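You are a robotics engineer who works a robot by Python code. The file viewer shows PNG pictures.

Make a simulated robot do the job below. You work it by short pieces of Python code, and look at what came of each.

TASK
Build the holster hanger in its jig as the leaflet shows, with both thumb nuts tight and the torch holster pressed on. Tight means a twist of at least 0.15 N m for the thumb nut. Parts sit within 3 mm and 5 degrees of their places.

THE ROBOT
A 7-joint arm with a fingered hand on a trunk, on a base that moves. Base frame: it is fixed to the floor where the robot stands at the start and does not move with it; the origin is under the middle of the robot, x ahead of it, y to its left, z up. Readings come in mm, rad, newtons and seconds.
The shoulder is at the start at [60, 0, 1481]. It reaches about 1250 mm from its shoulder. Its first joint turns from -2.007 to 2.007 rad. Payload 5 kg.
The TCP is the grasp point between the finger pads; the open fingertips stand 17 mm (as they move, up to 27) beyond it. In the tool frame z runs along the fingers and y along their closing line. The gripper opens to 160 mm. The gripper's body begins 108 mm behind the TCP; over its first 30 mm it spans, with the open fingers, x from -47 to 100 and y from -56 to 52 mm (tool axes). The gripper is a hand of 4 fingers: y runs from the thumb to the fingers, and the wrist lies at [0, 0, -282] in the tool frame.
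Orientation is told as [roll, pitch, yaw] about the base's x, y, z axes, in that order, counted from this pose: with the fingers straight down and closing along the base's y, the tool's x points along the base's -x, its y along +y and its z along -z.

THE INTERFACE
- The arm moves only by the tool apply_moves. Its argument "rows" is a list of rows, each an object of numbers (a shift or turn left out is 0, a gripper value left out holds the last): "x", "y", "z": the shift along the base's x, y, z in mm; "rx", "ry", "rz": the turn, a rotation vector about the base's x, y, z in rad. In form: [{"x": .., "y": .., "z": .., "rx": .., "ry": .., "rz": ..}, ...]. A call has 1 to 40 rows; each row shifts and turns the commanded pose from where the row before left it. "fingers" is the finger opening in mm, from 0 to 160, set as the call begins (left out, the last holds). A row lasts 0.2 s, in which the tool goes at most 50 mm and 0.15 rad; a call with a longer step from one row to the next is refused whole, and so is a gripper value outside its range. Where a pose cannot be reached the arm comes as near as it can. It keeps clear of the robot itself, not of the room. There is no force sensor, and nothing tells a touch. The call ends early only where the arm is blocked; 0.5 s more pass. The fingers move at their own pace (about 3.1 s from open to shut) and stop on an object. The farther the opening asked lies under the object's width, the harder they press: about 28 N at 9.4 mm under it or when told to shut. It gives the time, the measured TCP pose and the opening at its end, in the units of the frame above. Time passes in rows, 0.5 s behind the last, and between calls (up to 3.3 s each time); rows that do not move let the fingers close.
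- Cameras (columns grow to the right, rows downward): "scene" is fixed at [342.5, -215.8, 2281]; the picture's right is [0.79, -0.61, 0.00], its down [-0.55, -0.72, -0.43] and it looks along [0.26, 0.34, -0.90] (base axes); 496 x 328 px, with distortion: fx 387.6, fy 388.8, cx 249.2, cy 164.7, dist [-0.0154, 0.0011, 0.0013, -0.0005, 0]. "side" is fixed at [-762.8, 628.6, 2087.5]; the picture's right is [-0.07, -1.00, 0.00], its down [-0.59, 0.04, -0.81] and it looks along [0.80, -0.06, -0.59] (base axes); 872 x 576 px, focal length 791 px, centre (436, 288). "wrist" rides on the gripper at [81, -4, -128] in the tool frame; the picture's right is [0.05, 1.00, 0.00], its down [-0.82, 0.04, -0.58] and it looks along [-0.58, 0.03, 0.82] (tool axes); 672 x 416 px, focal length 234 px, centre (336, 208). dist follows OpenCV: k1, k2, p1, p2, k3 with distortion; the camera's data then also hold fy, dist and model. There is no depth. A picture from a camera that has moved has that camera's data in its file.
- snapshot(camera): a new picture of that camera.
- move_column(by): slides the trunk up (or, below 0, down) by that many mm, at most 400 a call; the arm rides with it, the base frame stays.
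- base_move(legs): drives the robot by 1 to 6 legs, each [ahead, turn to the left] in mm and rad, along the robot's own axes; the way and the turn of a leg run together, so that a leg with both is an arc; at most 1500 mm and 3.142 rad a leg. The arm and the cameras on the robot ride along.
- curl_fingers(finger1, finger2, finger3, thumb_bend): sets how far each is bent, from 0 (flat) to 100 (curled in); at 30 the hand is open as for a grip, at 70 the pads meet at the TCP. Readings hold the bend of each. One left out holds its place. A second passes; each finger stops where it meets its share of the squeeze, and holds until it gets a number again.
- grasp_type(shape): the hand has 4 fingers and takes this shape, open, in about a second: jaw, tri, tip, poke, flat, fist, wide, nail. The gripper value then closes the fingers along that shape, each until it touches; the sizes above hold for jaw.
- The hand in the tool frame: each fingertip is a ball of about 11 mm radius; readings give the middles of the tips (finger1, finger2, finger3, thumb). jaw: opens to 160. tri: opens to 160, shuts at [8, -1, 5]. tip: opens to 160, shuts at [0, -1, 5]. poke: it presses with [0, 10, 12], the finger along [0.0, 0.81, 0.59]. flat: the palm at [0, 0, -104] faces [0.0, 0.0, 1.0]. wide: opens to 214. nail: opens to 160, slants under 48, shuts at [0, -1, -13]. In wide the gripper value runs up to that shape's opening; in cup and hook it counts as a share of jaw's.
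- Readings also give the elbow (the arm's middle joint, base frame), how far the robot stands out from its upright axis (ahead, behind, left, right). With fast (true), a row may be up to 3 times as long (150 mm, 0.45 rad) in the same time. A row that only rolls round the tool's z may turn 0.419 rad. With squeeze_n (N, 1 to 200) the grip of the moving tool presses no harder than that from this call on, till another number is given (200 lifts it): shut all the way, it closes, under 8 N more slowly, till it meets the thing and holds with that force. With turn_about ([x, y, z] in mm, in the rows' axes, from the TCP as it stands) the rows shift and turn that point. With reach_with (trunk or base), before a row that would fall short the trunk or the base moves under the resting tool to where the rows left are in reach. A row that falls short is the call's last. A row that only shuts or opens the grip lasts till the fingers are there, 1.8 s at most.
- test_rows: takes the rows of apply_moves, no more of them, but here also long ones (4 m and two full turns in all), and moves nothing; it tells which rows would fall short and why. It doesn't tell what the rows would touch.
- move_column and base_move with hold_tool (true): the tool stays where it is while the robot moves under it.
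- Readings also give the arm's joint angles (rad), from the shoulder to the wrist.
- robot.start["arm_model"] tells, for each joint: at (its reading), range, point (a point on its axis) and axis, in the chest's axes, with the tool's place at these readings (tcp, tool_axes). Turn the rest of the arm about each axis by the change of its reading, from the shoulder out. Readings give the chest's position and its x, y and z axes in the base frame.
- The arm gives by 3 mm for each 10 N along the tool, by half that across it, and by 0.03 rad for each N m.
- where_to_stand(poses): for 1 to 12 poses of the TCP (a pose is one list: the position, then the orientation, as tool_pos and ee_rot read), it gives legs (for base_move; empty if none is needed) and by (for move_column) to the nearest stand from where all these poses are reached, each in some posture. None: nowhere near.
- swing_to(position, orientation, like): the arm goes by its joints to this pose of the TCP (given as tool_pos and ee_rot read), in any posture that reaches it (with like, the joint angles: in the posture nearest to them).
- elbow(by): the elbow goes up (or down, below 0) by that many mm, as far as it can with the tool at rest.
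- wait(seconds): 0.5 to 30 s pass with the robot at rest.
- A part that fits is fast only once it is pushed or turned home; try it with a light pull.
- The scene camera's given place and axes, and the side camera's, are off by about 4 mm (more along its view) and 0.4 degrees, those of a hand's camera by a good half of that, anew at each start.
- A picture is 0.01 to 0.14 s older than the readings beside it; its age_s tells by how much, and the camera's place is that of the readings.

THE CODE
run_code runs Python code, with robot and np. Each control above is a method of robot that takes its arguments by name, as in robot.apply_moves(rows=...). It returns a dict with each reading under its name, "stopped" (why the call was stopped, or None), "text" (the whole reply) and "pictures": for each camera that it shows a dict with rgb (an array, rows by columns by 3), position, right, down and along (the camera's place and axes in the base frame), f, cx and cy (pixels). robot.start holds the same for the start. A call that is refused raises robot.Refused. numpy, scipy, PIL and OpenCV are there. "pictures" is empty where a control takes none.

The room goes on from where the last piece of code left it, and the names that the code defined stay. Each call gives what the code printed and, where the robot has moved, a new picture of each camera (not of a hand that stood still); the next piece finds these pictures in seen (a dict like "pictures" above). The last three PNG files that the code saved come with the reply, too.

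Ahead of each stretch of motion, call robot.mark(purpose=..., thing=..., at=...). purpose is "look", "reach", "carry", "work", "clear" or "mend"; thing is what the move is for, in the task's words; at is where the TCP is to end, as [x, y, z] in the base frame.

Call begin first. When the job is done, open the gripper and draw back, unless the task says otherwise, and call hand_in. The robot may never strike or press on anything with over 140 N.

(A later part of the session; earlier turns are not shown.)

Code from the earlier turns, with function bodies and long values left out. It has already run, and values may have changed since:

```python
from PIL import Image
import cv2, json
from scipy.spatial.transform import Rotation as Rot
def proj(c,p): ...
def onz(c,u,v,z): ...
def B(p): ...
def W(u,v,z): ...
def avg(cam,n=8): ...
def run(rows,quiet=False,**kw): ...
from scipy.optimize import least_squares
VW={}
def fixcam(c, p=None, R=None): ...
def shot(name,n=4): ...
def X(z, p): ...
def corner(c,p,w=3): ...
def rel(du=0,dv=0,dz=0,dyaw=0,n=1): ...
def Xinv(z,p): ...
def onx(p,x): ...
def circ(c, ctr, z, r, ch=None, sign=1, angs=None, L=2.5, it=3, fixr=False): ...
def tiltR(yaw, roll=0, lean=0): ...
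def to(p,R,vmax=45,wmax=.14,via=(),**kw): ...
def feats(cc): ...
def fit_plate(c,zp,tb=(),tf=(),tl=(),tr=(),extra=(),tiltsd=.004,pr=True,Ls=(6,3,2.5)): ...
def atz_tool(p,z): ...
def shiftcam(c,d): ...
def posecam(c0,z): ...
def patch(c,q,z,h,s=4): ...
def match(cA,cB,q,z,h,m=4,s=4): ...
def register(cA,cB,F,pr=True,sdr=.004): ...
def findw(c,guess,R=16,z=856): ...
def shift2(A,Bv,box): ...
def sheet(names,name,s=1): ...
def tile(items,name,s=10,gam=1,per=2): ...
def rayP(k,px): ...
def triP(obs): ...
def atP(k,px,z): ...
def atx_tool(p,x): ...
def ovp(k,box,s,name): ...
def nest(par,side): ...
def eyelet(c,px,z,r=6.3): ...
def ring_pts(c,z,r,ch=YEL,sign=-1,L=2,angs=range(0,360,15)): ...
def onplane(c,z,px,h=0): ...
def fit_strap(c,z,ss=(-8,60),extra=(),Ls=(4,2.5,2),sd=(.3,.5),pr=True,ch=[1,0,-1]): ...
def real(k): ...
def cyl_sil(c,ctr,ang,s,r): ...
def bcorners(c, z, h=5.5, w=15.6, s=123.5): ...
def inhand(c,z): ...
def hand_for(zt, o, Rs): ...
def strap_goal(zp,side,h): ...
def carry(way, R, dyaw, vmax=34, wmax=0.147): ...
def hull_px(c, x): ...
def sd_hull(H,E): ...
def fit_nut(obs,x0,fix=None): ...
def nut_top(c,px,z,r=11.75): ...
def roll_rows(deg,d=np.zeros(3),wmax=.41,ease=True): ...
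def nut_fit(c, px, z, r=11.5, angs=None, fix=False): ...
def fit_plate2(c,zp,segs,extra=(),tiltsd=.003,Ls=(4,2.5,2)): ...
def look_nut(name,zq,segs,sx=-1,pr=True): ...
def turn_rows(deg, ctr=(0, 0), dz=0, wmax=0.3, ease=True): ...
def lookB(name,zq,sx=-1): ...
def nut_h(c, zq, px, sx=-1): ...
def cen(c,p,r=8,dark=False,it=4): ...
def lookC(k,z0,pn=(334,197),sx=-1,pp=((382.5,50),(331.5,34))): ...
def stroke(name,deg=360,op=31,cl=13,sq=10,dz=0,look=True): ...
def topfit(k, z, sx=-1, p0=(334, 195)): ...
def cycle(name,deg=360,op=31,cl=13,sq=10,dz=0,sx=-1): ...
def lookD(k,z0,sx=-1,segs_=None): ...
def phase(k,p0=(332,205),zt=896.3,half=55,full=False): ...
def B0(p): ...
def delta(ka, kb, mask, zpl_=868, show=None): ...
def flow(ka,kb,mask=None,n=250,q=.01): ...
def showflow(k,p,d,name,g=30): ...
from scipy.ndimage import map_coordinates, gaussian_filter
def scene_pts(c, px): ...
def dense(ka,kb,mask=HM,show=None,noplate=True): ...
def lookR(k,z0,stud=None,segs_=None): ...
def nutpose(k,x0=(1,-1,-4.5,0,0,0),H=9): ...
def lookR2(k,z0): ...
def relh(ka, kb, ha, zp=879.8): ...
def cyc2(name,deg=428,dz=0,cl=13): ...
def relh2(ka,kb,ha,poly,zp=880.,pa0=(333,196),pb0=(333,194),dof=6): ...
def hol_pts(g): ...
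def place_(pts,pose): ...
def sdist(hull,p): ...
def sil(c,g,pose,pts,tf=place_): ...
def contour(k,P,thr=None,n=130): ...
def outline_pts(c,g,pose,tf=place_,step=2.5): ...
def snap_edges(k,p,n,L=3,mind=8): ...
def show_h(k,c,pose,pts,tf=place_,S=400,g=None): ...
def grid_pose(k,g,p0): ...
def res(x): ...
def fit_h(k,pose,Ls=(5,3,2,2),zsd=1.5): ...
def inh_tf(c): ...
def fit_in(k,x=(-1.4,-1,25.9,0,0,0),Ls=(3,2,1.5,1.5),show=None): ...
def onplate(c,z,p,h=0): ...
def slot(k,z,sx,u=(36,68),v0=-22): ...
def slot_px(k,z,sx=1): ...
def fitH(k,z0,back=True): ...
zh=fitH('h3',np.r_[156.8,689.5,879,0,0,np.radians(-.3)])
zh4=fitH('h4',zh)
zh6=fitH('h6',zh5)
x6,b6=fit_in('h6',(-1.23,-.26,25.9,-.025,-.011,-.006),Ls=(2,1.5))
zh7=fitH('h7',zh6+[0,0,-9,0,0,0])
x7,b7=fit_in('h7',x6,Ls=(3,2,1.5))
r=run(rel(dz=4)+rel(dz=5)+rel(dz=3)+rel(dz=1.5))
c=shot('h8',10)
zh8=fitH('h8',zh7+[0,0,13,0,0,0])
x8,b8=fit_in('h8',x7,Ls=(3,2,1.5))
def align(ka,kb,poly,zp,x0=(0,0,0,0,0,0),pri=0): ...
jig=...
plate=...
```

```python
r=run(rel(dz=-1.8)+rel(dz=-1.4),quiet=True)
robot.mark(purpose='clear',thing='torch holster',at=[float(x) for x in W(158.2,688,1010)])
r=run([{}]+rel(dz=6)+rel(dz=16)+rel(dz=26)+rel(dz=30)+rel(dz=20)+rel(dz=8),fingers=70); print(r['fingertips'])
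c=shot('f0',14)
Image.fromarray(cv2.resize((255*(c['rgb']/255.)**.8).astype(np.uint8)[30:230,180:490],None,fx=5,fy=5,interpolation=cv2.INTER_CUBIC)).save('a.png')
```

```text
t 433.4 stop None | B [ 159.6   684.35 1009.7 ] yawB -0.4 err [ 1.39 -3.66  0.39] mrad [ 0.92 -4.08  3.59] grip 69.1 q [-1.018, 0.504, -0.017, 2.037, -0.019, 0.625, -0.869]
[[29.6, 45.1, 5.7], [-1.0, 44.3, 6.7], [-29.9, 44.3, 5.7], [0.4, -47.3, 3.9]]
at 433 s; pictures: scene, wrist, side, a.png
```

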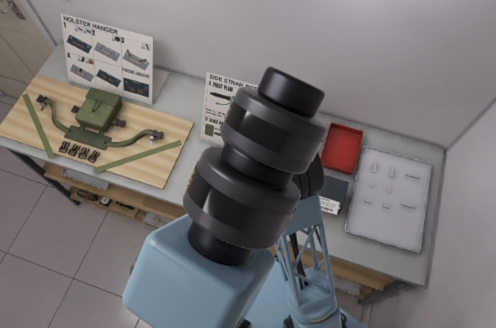

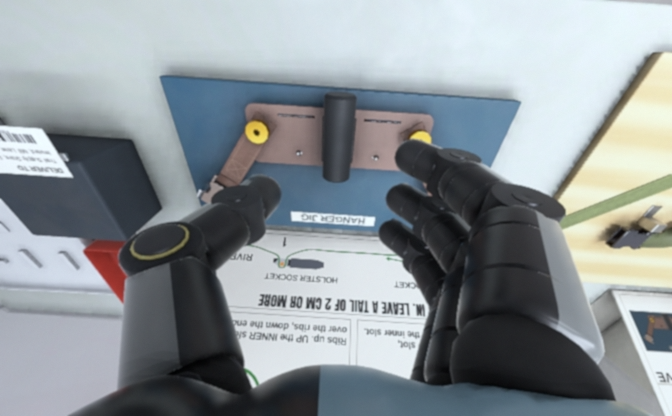

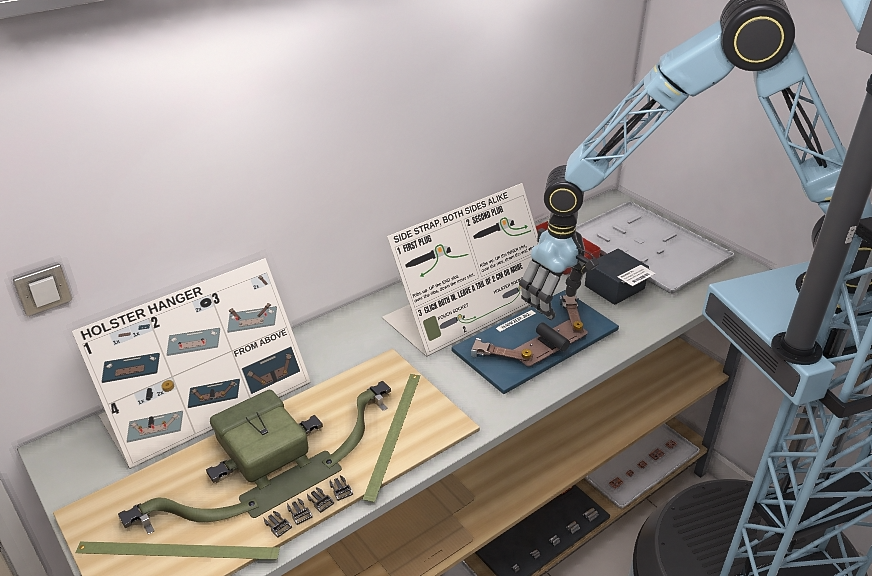

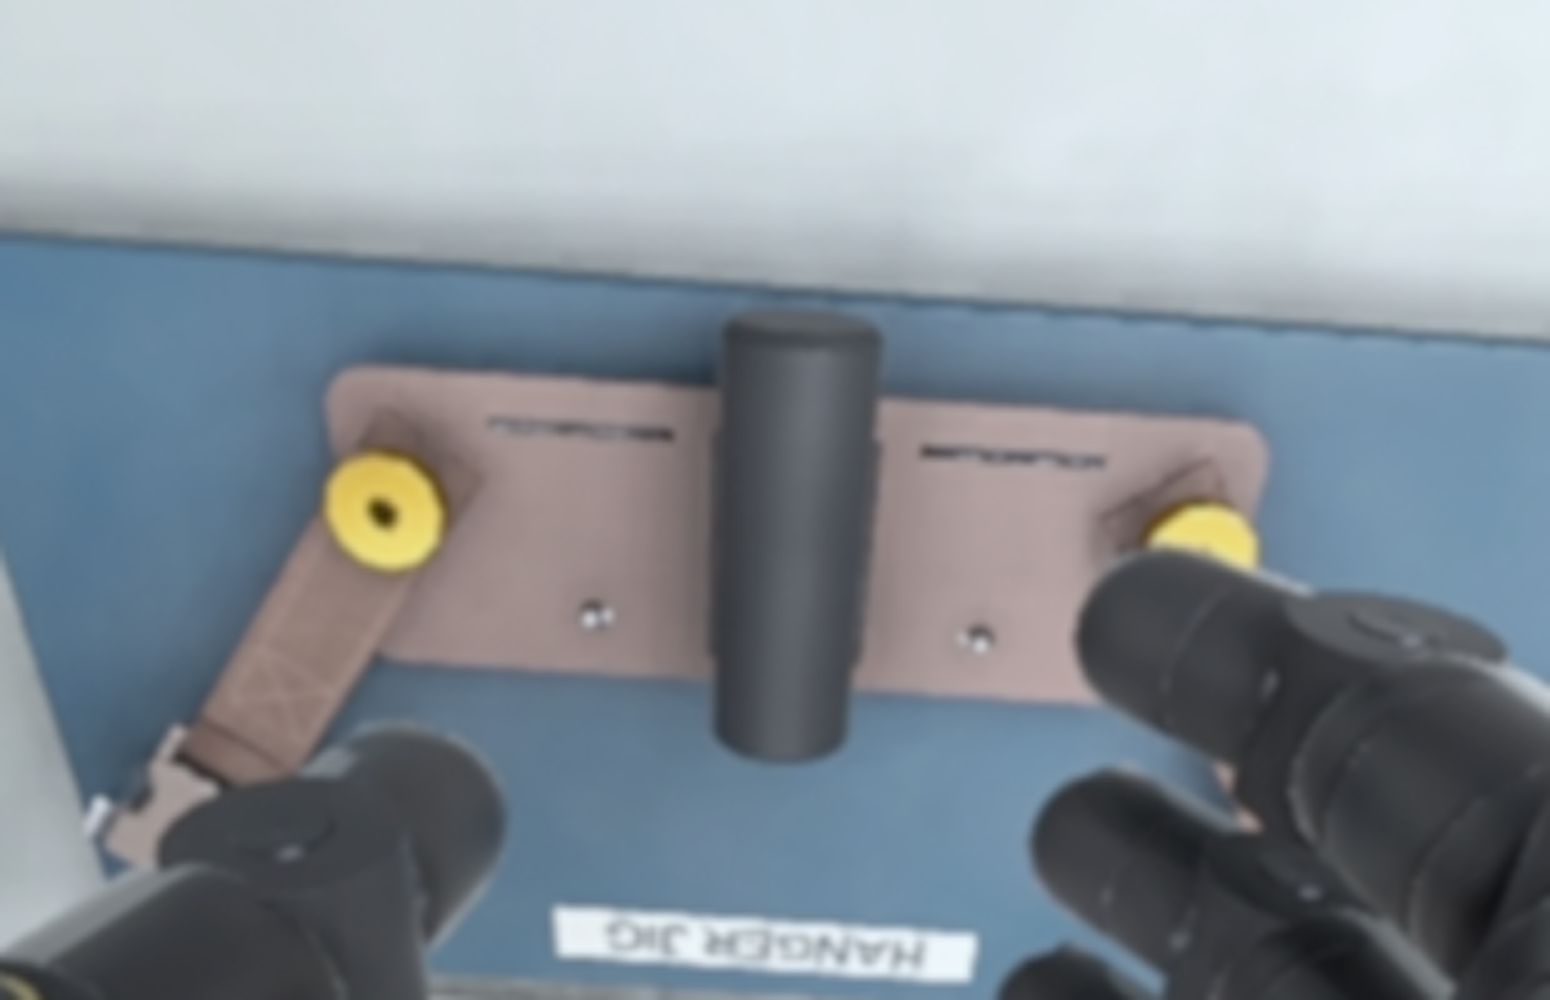

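```python
tile([('n23',(314,167,354,207)),('m17',(311,174,351,214)),('m7',(311,168,351,208))],'a.png',s=14,per=3,gam=.8)
# both nuts in one picture (m17), plate fitted by its back edge, front edge, post and pins
def genfit(k,z0,sg,pts,Ls=(5,3,2)):
    c=fixcam(VW[k]); ex=[(q,cen(c,p,r,d)) for q,p,r,d in pts]
    z=fit_plate2(c,z0,sg,extra=ex*2,Ls=Ls,tiltsd=.002); print([(proj(c,X(z,q))[0]-p).round(1).tolist() for q,p in ex]); return c,z
c,z=genfit('m17',np.r_[159.5,689.5,879.5,0,0,0],[((-78,32.5,0),(80,32.5,0),(0,1,0),24),((100,-22,0),(100,-10,0),(1,0,0),4),((72,-32.5,0),(88,-32.5,0),(0,-1,0),4)],[((0,14,4.6),(209.5,177),6,False)])
for sx,p in((1,(331,194.5)),(-1,(110,229.5))): print(sx,nut_h(c,z,cen(c,p,7,True),sx))
# the left nut by the front view n30, with the same features as used for the right nut in h3
c=fixcam(VW['n30'])
c,z=genfit('n30',np.r_[158.5,688,880,0,0,0],[((-88,-32.5,-3),(88,-32.5,-3),(0,-1,0),24),((-100,-22,0),(-100,-14,0),(-1,0,0),4),((100,-22,0),(100,-18,0),(1,0,0),3),((35,32.5,0),(78,32.5,0),(0,1,0),8),((-76,32.5,0),(-66,32.5,0),(0,1,0),4)],[((0,-14,4.6),(202.5,182.5),6,False)])
print('left',nut_h(c,z,cen(c,(332,205.5),7,True),-1))
c=fixcam(VW['f0'])
c,z=genfit('f0',np.r_[157,692,878.5,0,0,0],[((22,-32.5,-3),(88,-32.5,-3),(0,-1,0),14),((-88,-32.5,-3),(-22,-32.5,-3),(0,-1,0),14),((22,32.5,0),(80,32.5,0),(0,1,0),12),((-70,32.5,0),(-22,32.5,0),(0,1,0),10),((-100,-22,0),(-100,-16,0),(-1,0,0),4),((100,-22,0),(100,-18,0),(1,0,0),3)],[])
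zf=z; print('right',nut_h(c,z,cen(c,(256,132),5,True),1))
for k,zz in(('h3',zh),('h4',zh4),('h6',zh6)):
    c=fixcam(VW[k]); print(k,nut_h(c,zz,cen(c,proj(c,X(zz,(84.7,-7.6,17)))[0],7,True),1))
```

```text
plate [160.28 690.13 877.63] [0.02, 0.03, -0.22] cost 10.7 38
[[-0.0, -0.5]]
1 [84.34 -7.52 19.1 ]
-1 [-84.51  -8.04  17.56]
plate [158.69 688.68 878.33] [0.13, 0.05, -1.01] cost 26.4 49
[[-0.1, 0.7]]
left [-84.5  -7.6  16.1]
plate [158.13 691.38 879.16] [0.54, -0.01, -0.39] cost 11.7 59
[]
right [85.04 -7.99 16.11]
h3 [84.96 -7.86 16.83]
h4 [84.98 -7.93 16.74]
h6 [85.03 -7.98 17.01]
at 433 s; pictures: a.png
```

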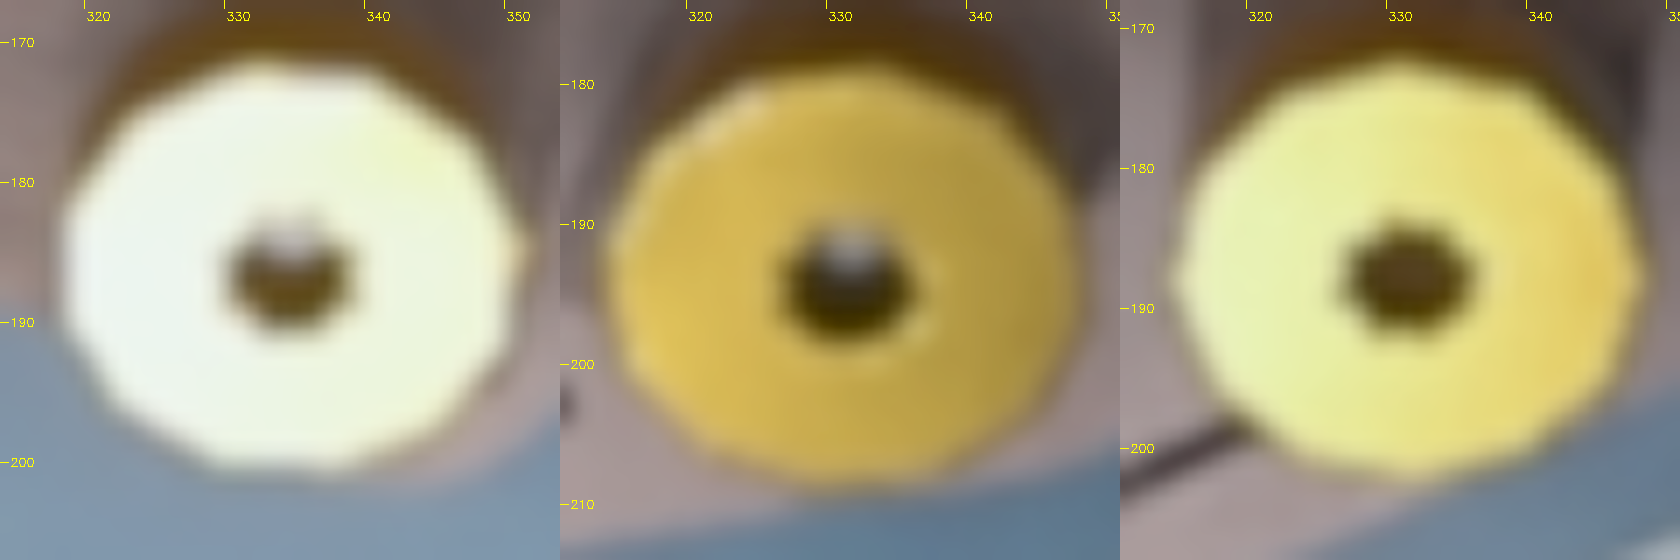

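```python
s=avg('side',12); VW['sideF']=s
tile([('sideF',(450,280,630,400))],'a.png',s=8,per=1,gam=.8)
s0=robot.start['pictures']['side']
tile([(s0,(40,170,750,576)),('sideF',(40,170,750,576))],'b.png',s=2,per=1)
tile([('sideF',(110,330,320,460))],'c.png',s=7,per=1,gam=.8)
```

```text
at 433 s; pictures: a.png, b.png, c.png
```

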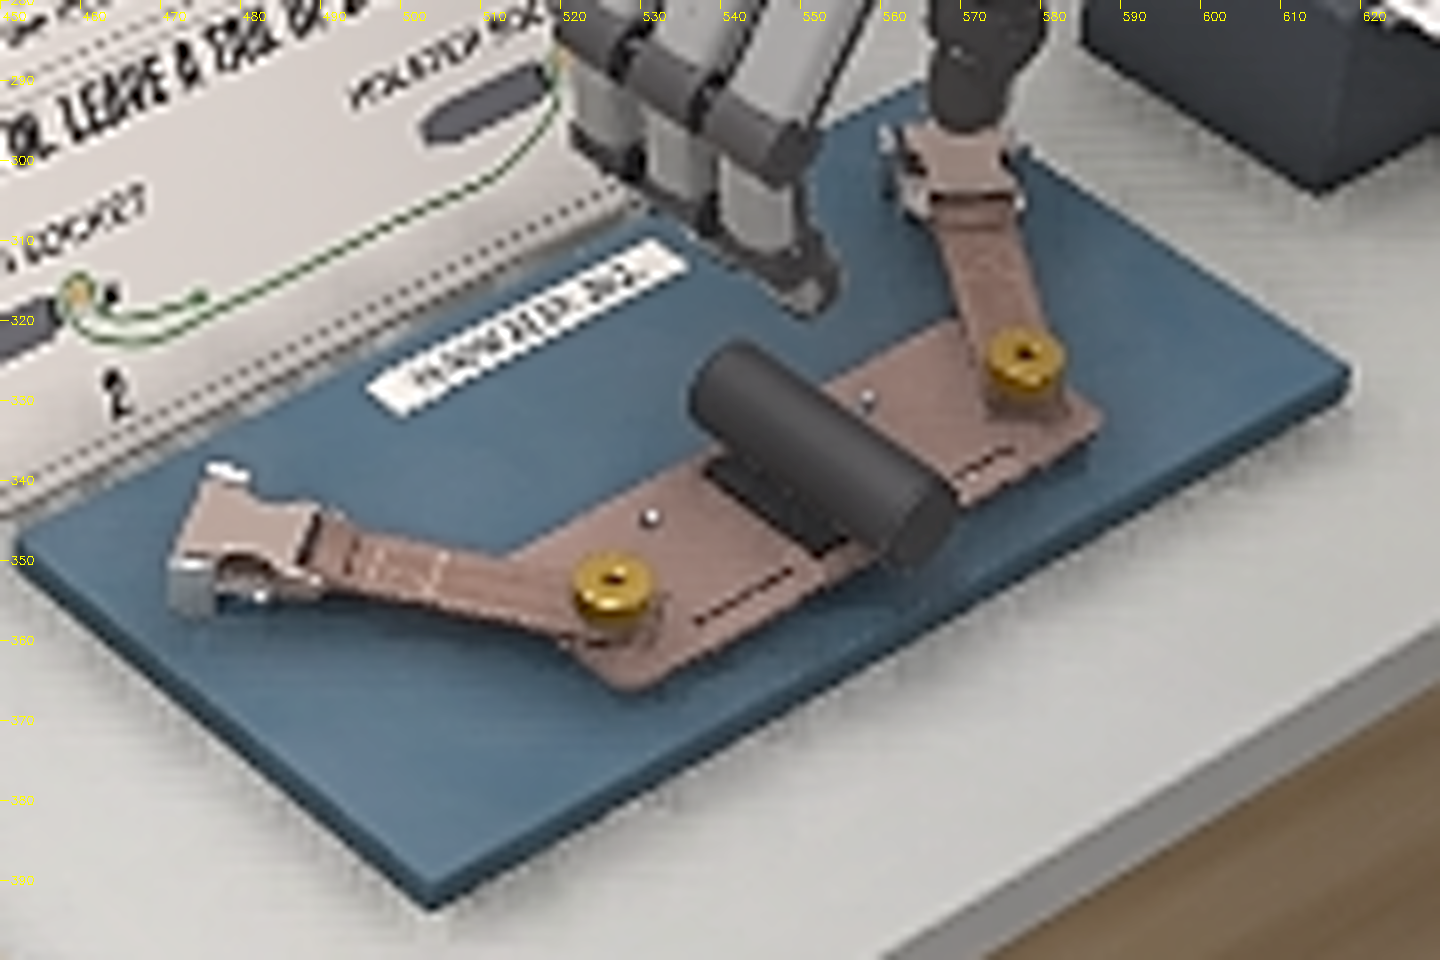

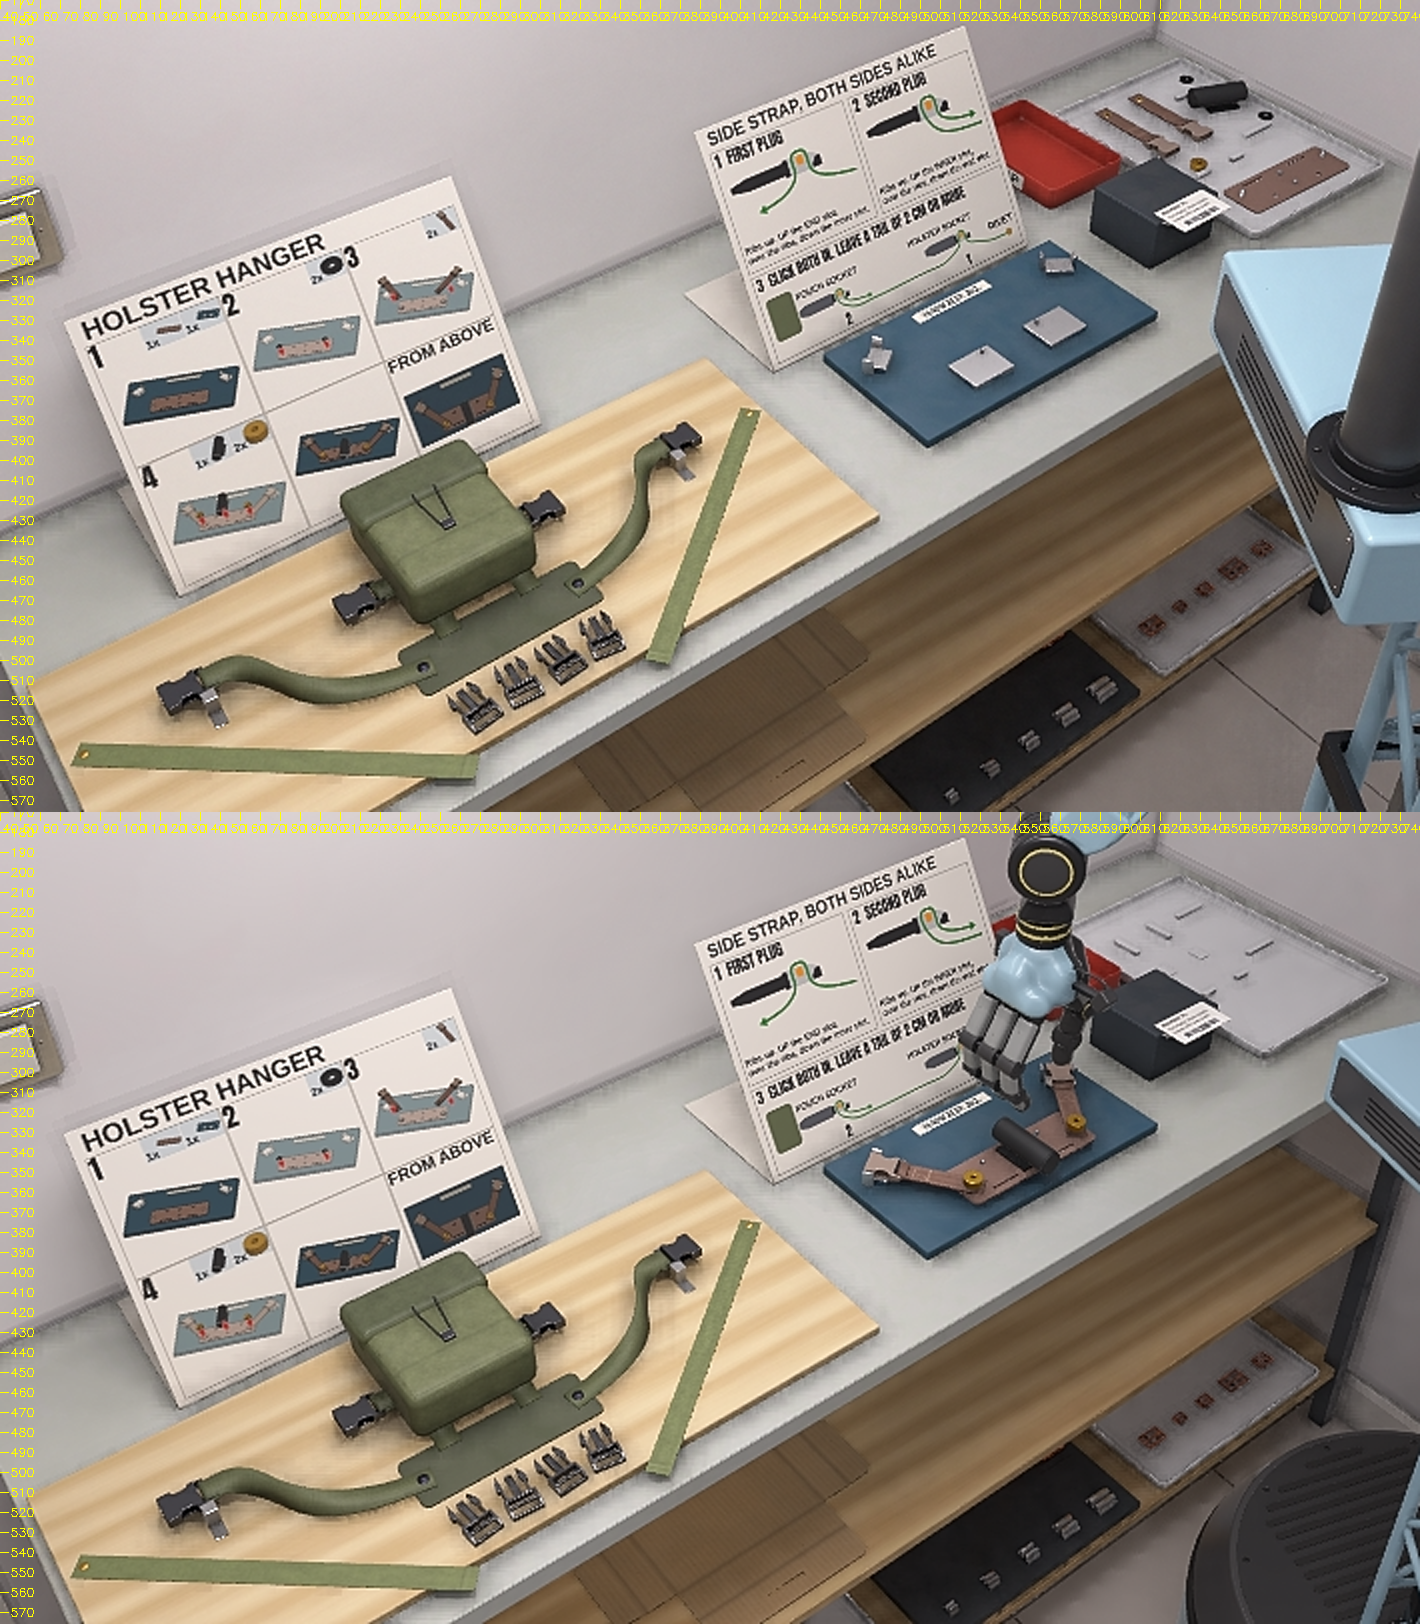

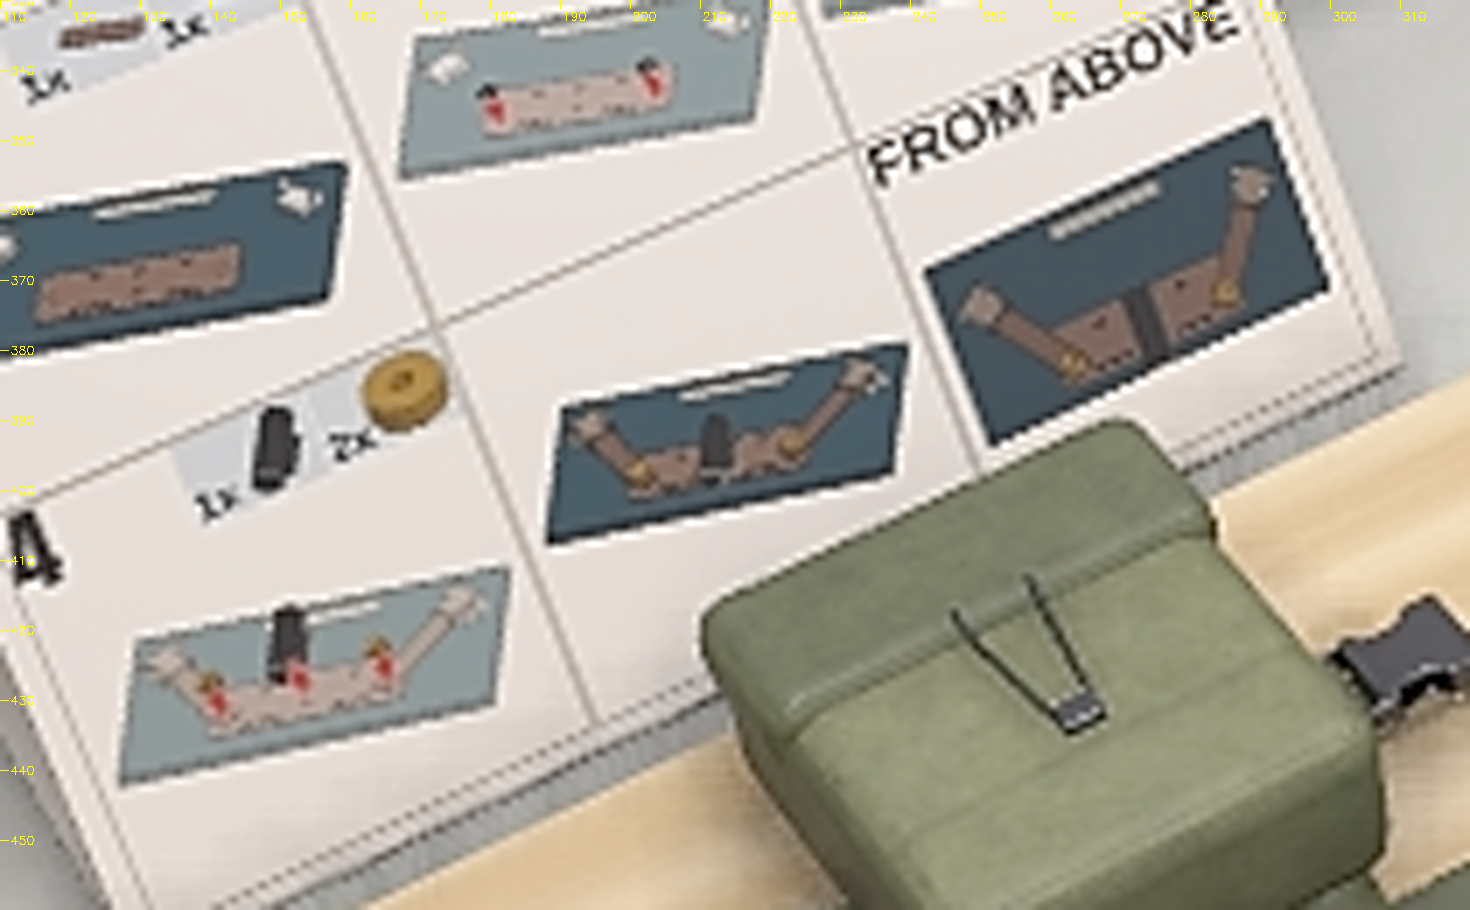

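Request:
hand_in()

```text
Handed in.
```

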